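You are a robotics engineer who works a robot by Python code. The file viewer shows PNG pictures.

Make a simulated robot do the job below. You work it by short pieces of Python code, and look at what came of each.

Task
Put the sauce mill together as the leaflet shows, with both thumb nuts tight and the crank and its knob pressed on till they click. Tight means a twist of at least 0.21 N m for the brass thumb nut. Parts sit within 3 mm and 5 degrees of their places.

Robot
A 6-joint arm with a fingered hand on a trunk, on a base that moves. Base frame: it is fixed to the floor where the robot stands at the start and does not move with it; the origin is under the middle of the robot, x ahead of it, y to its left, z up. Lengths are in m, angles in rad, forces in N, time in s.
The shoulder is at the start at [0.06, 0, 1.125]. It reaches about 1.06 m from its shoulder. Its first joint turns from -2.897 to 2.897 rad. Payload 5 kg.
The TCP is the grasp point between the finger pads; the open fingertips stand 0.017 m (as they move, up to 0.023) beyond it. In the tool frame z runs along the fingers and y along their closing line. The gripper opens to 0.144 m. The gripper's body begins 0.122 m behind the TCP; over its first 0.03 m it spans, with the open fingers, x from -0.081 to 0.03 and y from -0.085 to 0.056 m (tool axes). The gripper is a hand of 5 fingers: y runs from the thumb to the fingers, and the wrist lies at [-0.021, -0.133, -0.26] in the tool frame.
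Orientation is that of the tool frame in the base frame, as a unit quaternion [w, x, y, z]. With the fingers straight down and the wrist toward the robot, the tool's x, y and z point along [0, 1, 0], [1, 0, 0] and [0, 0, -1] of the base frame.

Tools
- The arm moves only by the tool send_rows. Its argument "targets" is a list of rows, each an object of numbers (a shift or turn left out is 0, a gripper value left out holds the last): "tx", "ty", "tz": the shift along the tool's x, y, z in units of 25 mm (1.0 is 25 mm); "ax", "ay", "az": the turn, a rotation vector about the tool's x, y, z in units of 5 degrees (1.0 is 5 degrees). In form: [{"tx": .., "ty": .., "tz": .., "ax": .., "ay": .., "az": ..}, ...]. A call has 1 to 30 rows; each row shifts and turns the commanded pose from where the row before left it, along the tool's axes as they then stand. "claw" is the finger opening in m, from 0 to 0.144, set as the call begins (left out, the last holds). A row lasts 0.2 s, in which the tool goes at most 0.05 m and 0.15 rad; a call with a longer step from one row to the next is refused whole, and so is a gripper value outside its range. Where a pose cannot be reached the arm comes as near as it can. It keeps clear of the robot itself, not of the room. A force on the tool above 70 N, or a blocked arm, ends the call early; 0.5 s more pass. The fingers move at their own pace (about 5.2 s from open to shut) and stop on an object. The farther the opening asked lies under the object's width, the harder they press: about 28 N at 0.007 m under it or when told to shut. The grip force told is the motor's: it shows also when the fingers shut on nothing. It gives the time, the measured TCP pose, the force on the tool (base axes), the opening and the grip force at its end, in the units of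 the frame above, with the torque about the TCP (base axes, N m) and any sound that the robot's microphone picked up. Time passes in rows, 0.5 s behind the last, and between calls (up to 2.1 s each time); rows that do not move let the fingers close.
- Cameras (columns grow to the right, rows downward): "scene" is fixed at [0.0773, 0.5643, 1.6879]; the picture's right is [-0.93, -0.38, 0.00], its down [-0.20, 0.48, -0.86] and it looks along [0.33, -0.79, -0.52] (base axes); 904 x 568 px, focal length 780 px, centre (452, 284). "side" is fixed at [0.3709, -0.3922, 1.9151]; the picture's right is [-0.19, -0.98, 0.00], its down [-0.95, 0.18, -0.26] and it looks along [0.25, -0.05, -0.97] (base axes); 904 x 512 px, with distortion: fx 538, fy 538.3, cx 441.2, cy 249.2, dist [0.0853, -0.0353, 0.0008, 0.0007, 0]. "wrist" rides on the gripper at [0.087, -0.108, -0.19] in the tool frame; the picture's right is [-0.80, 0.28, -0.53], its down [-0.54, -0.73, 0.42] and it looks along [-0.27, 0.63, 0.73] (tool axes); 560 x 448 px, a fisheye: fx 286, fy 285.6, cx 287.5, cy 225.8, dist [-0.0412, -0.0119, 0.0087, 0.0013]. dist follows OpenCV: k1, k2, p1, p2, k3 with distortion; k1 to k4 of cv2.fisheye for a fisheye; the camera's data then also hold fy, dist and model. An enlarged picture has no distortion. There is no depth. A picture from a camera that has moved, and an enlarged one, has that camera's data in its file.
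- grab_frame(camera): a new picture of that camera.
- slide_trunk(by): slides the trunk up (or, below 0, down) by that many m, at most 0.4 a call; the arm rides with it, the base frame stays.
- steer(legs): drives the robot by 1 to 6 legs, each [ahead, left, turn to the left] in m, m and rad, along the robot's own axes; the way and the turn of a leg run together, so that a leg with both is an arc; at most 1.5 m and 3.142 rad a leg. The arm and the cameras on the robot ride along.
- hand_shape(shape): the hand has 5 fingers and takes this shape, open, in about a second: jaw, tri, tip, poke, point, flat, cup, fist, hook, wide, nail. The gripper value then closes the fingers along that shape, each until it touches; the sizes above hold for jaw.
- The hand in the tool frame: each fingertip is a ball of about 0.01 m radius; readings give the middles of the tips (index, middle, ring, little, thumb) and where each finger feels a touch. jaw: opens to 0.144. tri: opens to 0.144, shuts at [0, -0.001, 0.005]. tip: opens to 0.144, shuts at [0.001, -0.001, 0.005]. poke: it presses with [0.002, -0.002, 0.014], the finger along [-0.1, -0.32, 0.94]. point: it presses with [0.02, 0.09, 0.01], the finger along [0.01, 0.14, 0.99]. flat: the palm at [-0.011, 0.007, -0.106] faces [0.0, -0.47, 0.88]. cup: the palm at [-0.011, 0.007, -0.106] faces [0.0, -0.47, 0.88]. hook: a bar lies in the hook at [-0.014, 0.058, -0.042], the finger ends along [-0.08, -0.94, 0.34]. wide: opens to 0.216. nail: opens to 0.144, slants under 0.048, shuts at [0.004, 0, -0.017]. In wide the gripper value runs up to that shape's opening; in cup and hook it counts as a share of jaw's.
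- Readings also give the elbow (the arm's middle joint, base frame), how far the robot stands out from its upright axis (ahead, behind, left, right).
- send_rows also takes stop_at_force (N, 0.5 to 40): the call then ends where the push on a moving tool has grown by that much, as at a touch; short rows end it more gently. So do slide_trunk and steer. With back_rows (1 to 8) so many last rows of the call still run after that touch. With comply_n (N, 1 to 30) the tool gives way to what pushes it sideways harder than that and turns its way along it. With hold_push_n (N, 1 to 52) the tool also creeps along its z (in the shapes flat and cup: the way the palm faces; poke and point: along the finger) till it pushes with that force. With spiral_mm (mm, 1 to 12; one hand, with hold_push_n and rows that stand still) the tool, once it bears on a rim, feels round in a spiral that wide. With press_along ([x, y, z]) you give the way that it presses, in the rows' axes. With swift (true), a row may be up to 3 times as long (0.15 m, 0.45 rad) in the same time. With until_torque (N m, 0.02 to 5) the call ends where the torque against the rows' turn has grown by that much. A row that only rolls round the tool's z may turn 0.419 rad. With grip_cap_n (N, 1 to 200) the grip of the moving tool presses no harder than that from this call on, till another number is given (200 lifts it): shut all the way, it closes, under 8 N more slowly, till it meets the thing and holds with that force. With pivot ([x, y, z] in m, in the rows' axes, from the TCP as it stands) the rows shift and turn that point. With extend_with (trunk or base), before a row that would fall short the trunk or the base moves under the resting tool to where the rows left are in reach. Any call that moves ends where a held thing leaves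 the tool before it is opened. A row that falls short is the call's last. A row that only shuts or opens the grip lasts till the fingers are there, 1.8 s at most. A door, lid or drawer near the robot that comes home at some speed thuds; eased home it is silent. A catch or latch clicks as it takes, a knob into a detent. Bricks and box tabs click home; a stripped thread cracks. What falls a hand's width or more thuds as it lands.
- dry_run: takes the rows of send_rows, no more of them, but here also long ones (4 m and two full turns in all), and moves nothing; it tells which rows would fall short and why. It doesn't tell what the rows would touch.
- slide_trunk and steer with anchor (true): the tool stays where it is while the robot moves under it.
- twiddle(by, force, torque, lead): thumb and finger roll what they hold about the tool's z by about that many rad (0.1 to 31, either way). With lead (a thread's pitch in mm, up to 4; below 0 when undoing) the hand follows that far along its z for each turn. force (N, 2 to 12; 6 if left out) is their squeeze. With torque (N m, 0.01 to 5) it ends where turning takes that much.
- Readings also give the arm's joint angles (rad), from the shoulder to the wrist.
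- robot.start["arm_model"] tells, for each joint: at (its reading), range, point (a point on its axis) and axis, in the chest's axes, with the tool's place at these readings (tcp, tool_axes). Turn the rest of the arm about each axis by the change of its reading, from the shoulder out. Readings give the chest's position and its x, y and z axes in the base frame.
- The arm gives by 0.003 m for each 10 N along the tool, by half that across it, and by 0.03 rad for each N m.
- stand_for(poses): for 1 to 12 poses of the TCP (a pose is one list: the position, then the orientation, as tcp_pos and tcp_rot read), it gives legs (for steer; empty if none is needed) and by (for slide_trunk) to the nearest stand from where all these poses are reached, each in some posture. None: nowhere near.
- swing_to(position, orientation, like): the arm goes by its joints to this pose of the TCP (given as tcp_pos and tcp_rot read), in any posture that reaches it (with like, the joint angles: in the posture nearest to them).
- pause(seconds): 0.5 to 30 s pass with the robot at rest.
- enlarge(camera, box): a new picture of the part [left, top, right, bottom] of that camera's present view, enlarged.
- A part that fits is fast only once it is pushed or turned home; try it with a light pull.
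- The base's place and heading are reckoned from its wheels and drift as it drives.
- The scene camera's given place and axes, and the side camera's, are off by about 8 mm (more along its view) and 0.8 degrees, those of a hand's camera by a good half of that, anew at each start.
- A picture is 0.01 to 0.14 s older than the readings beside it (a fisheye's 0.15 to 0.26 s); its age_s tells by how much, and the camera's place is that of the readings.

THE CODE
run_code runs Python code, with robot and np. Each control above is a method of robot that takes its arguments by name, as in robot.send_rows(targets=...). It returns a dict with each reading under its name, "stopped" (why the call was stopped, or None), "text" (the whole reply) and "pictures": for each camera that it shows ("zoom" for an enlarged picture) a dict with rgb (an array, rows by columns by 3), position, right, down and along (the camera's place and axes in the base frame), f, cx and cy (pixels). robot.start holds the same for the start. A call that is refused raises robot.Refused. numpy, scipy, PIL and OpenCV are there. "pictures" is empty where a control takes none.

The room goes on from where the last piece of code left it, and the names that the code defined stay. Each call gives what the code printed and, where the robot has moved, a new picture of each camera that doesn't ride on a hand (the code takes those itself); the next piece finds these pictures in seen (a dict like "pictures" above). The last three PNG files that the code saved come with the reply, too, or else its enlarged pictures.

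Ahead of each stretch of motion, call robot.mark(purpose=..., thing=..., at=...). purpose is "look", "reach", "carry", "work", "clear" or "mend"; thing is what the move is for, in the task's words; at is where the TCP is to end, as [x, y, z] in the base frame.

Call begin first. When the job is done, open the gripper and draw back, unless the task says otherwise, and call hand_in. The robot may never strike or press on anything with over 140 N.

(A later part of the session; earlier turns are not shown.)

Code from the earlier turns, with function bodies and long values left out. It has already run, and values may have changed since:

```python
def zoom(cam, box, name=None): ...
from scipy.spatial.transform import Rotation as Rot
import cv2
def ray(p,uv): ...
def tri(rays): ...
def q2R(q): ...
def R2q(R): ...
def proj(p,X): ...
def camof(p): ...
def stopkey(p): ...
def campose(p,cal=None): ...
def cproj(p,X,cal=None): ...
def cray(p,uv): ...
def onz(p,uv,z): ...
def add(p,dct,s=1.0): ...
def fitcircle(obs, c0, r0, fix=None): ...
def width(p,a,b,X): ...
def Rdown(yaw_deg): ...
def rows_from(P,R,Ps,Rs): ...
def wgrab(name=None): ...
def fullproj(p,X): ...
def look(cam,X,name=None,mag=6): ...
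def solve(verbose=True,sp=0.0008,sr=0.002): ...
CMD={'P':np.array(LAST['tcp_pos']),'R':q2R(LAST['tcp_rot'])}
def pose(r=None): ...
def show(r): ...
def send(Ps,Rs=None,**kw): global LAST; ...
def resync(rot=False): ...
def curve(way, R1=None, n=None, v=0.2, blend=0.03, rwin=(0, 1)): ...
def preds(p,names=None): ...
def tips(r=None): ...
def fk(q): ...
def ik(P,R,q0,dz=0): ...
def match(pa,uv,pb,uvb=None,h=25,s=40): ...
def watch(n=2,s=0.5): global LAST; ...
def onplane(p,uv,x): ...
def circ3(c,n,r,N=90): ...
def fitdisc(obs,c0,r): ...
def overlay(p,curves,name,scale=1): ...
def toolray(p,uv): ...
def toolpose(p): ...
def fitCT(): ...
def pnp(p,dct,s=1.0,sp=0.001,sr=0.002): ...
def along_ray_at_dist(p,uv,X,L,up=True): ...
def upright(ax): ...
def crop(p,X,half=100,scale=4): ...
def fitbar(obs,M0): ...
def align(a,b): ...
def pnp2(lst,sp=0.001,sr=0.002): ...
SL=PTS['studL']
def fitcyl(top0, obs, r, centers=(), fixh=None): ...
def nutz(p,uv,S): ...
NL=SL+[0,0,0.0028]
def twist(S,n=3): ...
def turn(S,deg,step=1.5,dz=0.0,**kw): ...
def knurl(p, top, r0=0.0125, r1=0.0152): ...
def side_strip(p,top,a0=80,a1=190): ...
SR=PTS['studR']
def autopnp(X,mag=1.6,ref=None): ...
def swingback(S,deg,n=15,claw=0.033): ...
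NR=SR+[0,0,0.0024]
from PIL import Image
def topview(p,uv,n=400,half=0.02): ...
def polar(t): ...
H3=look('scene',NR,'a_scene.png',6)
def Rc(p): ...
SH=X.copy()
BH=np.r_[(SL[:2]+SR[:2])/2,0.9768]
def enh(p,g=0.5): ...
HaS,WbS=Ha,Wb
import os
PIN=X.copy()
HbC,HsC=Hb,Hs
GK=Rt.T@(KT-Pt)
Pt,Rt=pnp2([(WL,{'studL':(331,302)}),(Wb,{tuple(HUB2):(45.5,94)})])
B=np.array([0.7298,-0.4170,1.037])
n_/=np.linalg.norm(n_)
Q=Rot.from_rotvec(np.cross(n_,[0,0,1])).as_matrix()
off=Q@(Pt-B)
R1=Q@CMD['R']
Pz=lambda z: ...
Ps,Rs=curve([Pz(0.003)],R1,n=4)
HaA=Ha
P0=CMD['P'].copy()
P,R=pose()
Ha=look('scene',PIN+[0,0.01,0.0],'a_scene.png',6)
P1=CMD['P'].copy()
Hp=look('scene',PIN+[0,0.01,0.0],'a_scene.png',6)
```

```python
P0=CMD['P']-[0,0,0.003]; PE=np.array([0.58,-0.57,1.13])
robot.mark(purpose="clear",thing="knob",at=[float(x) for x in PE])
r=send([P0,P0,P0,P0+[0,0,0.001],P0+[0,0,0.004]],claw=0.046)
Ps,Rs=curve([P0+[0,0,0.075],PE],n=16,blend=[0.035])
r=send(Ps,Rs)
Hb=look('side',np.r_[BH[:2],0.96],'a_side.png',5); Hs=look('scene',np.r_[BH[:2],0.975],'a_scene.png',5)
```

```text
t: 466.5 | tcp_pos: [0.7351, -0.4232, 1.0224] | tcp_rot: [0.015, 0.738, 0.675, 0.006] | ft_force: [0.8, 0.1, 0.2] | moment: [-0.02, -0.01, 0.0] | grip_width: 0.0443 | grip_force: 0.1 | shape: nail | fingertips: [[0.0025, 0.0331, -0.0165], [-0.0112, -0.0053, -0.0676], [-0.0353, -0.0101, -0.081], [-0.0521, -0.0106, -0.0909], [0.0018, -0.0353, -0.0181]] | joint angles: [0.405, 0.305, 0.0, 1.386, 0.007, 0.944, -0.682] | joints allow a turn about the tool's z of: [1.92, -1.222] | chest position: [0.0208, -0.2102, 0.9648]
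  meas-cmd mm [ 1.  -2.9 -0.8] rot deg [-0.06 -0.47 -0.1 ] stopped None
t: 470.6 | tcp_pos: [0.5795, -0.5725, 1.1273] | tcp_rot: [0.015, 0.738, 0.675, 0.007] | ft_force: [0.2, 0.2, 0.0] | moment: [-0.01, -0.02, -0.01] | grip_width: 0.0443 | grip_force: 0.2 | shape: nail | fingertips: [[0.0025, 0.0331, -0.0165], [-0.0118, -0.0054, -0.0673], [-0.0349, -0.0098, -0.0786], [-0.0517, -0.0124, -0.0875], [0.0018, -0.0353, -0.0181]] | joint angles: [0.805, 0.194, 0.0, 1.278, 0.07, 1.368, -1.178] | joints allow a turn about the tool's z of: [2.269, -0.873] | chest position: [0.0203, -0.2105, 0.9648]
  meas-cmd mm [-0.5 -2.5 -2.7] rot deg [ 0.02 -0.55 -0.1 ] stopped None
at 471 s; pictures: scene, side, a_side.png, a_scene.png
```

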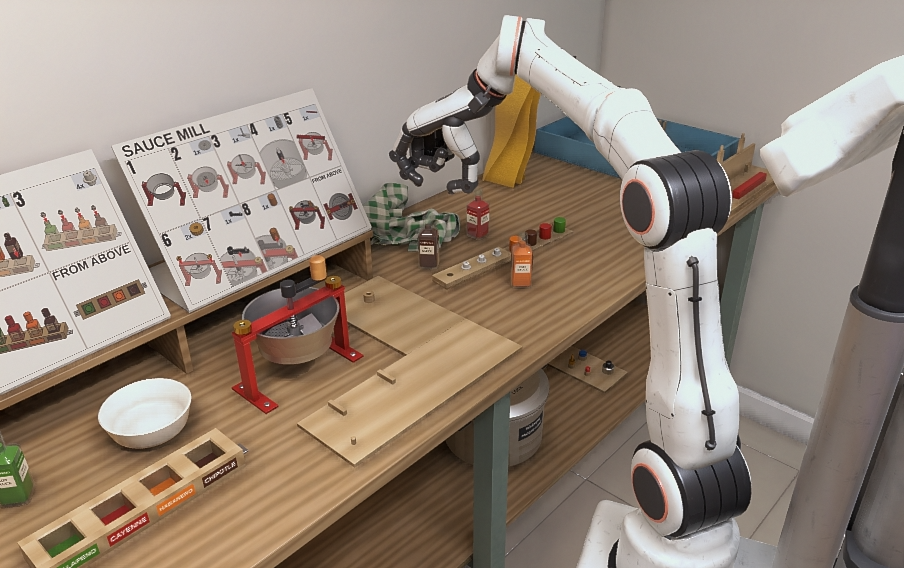

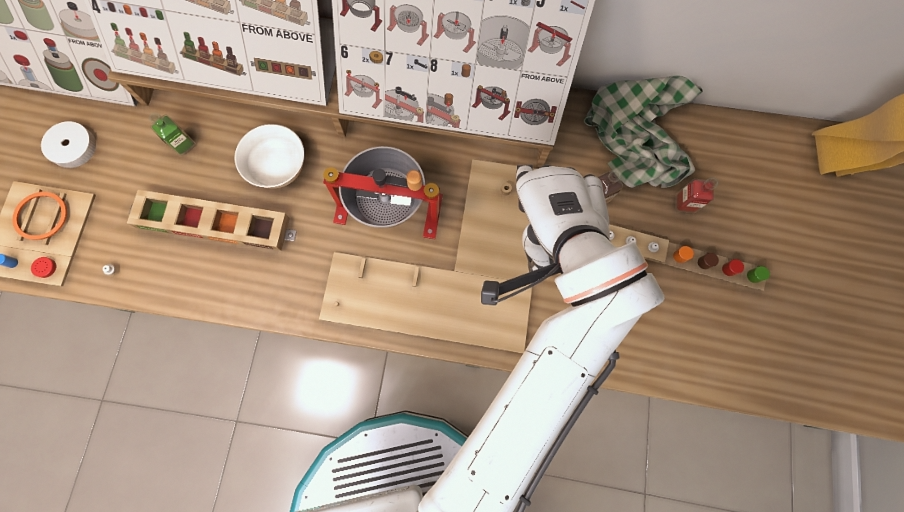

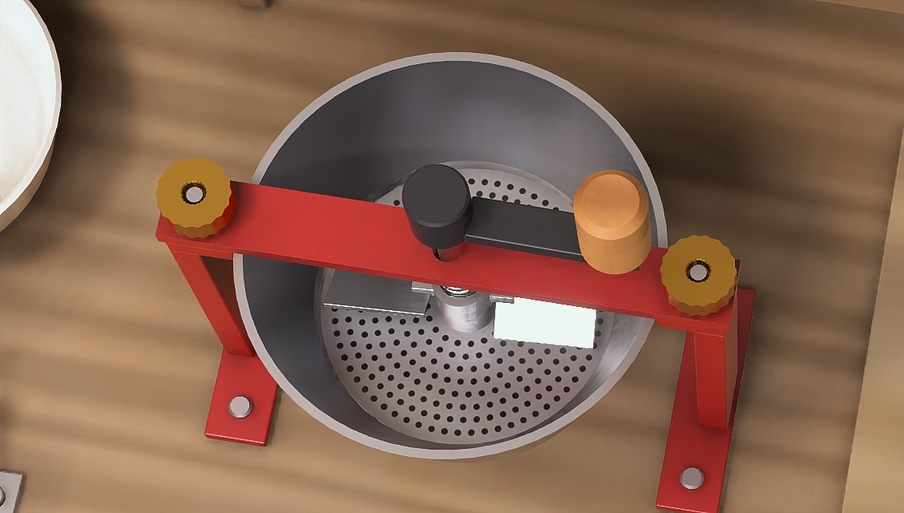

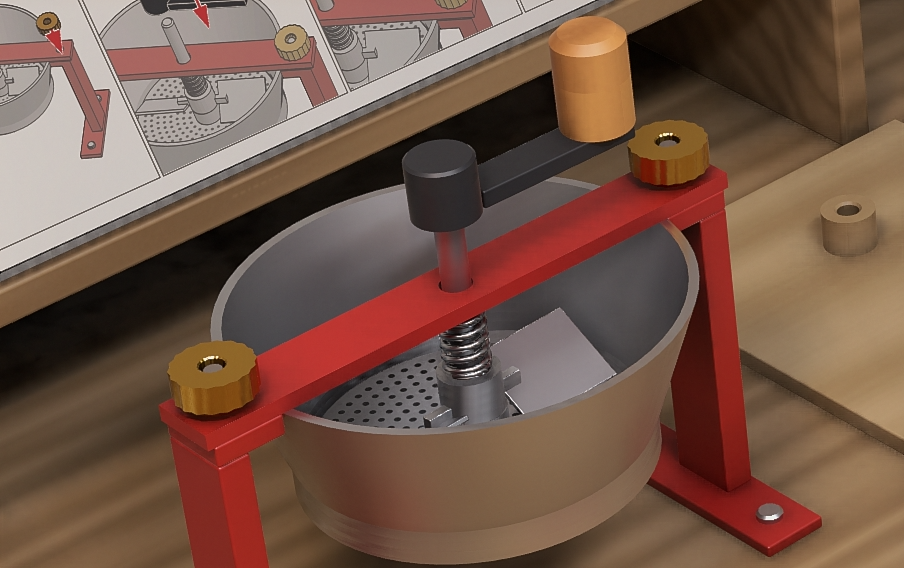

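```python
K,e=tri([cray(Hb,(611,199)),cray(Hs,(588,29))]); Hh,e2=tri([cray(Hb,(435,195)),cray(Hs,(439,156))])
print('knob top',K,e,'hub top',Hh,e2,'dir',np.degrees(np.arctan2(*(K-Hh)[1::-1])),'r',np.linalg.norm((K-Hh)[:2]),'dz',(K-Hh)[2])
print('nuts',nutz(Hs,(211,362),SL),nutz(Hs,(668,138),SR))
s0=robot.start['pictures']
a=robot.grab_frame(camera='scene')['pictures']['scene']['rgb']; b=robot.grab_frame(camera='side')['pictures']['side']['rgb']
Image.fromarray(np.vstack([s0['scene']['rgb'],a])).save('o1.png'); Image.fromarray(np.vstack([s0['side']['rgb'],b])).save('o2.png')
```

```text
knob top [ 0.7328 -0.4193  1.0475] [np.float64(0.0004209165099209364), np.float64(0.00042091650992096826)] hub top [ 0.7556 -0.359   1.0261] [np.float64(1.6259167930780116e-05), np.float64(1.625916793056822e-05)] dir -110.74469054504321 r 0.06450377341939927 dz 0.021382447627635193
nuts (np.float64(0.003487770472434759), np.float64(1.748025722034034e-05)) (np.float64(0.0032041146433225975), np.float64(0.0002027965853590832))
at 471 s; pictures: o1.png, o2.png
```

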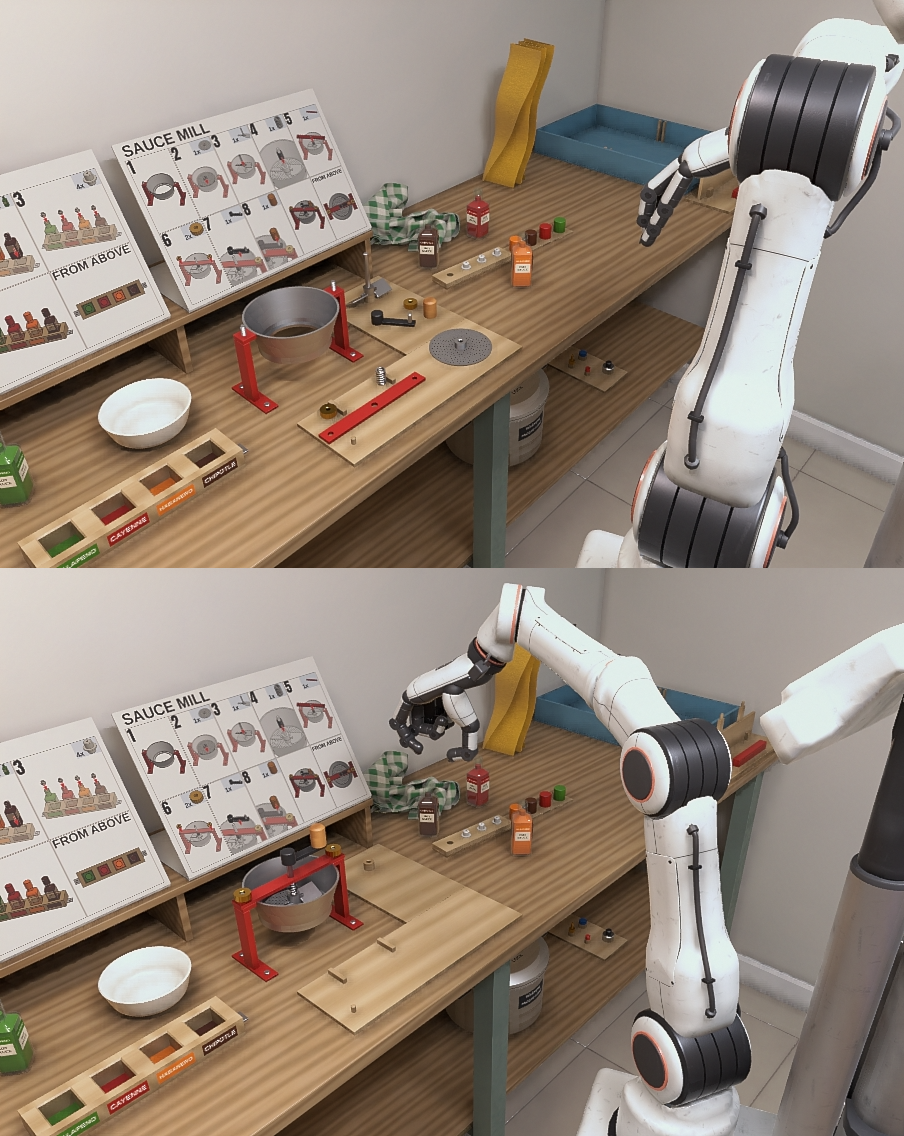

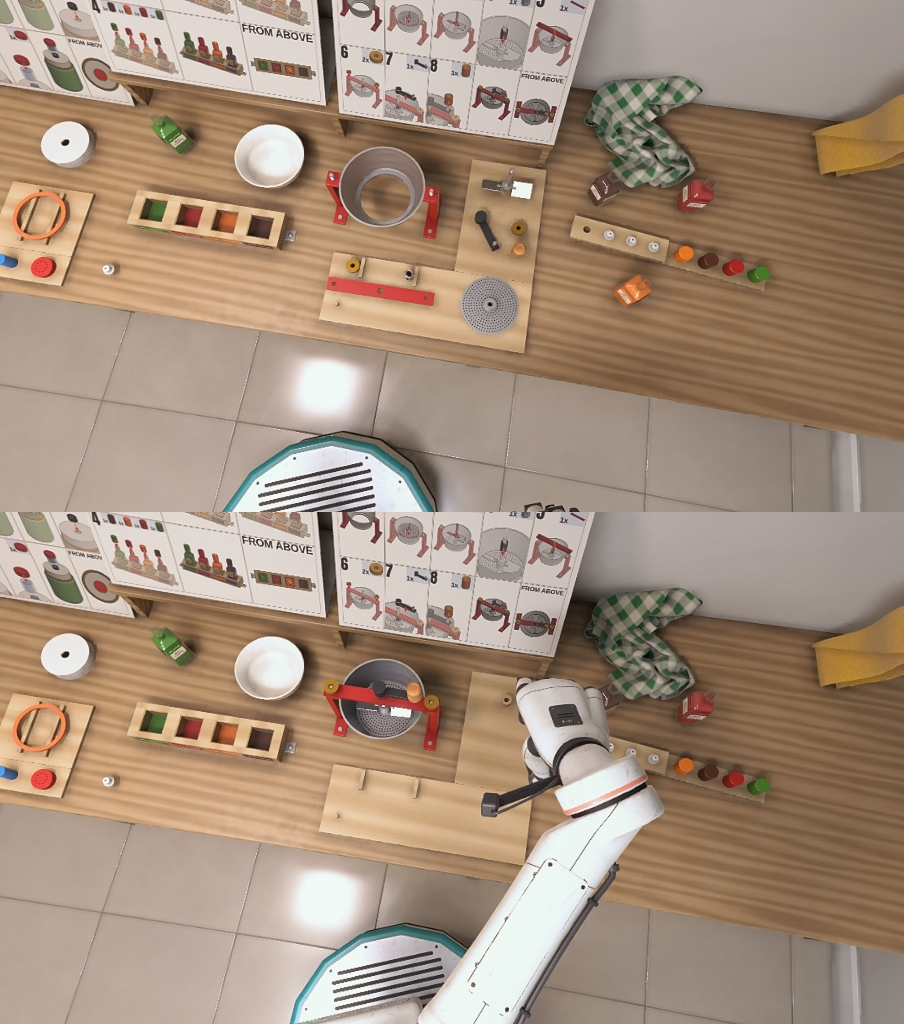

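```python
Hn=look('scene',NR,None,6); Hd=look('side',(PIN+SH)/2,None,6); Hl=look('scene',SH+[-0.01,-0.02,0.0],None,6)
row1=np.hstack([crop(H3,NR,60,3)['rgb'],crop(Hn,NR,60,3)['rgb'],crop(HaS,NL,60,3)['rgb'],crop(Hl,NL,60,3)['rgb']])
row2=np.hstack([crop(HbC,NR,60,3)['rgb'],crop(Hd,NR,60,3)['rgb'],crop(HbC,NL,60,3)['rgb'],crop(Hd,NL,60,3)['rgb']])
Image.fromarray(np.vstack([row1,row2])).save('o1.png')
Hl2=look('scene',NL,None,6)
overlay(crop(Hl2,NL-[0,0,0.005],80,4),[circ3(NL,[0,0,1],0.014),circ3(NL-[0,0,0.011],[0,0,1],0.014)],'o2.png'); overlay(crop(Hn,NR-[0,0,0.005],80,4),[circ3(NR,[0,0,1],0.014),circ3(NR-[0,0,0.011],[0,0,1],0.014)],'o3.png')
Image.fromarray(np.hstack([np.array(Image.open('o2.png')),np.array(Image.open('o3.png'))])).save('o2.png'); os.remove('o3.png'); print(NL-SL,NR-SR)
```

```text
[0.     0.     0.0028] [0.     0.     0.0024]
at 471 s; pictures: o1.png, o2.png
```

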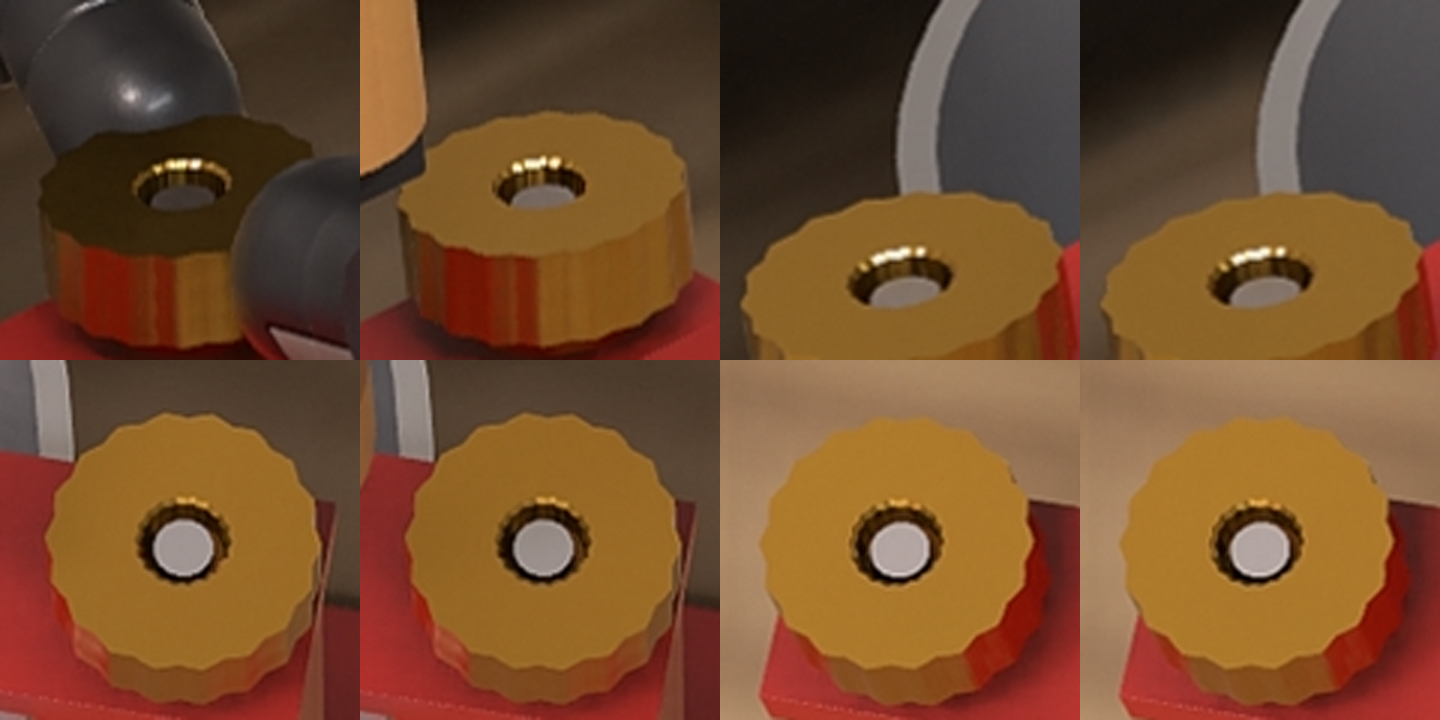

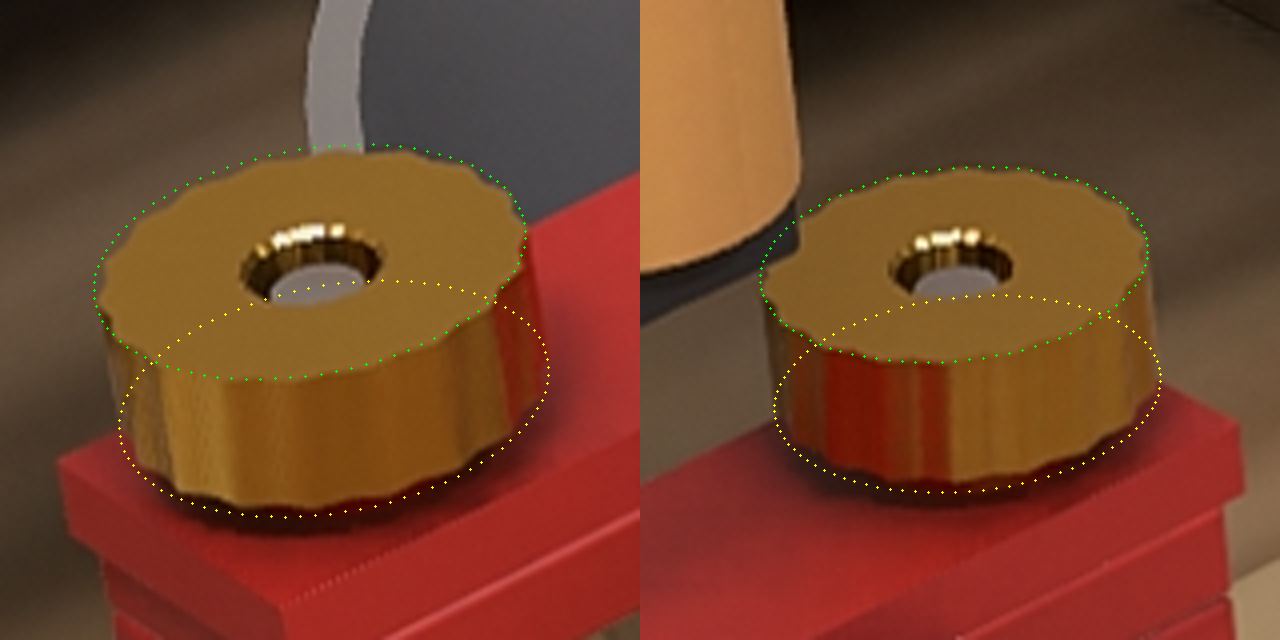

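Request:
hand_in()

```text
Handed in.
```

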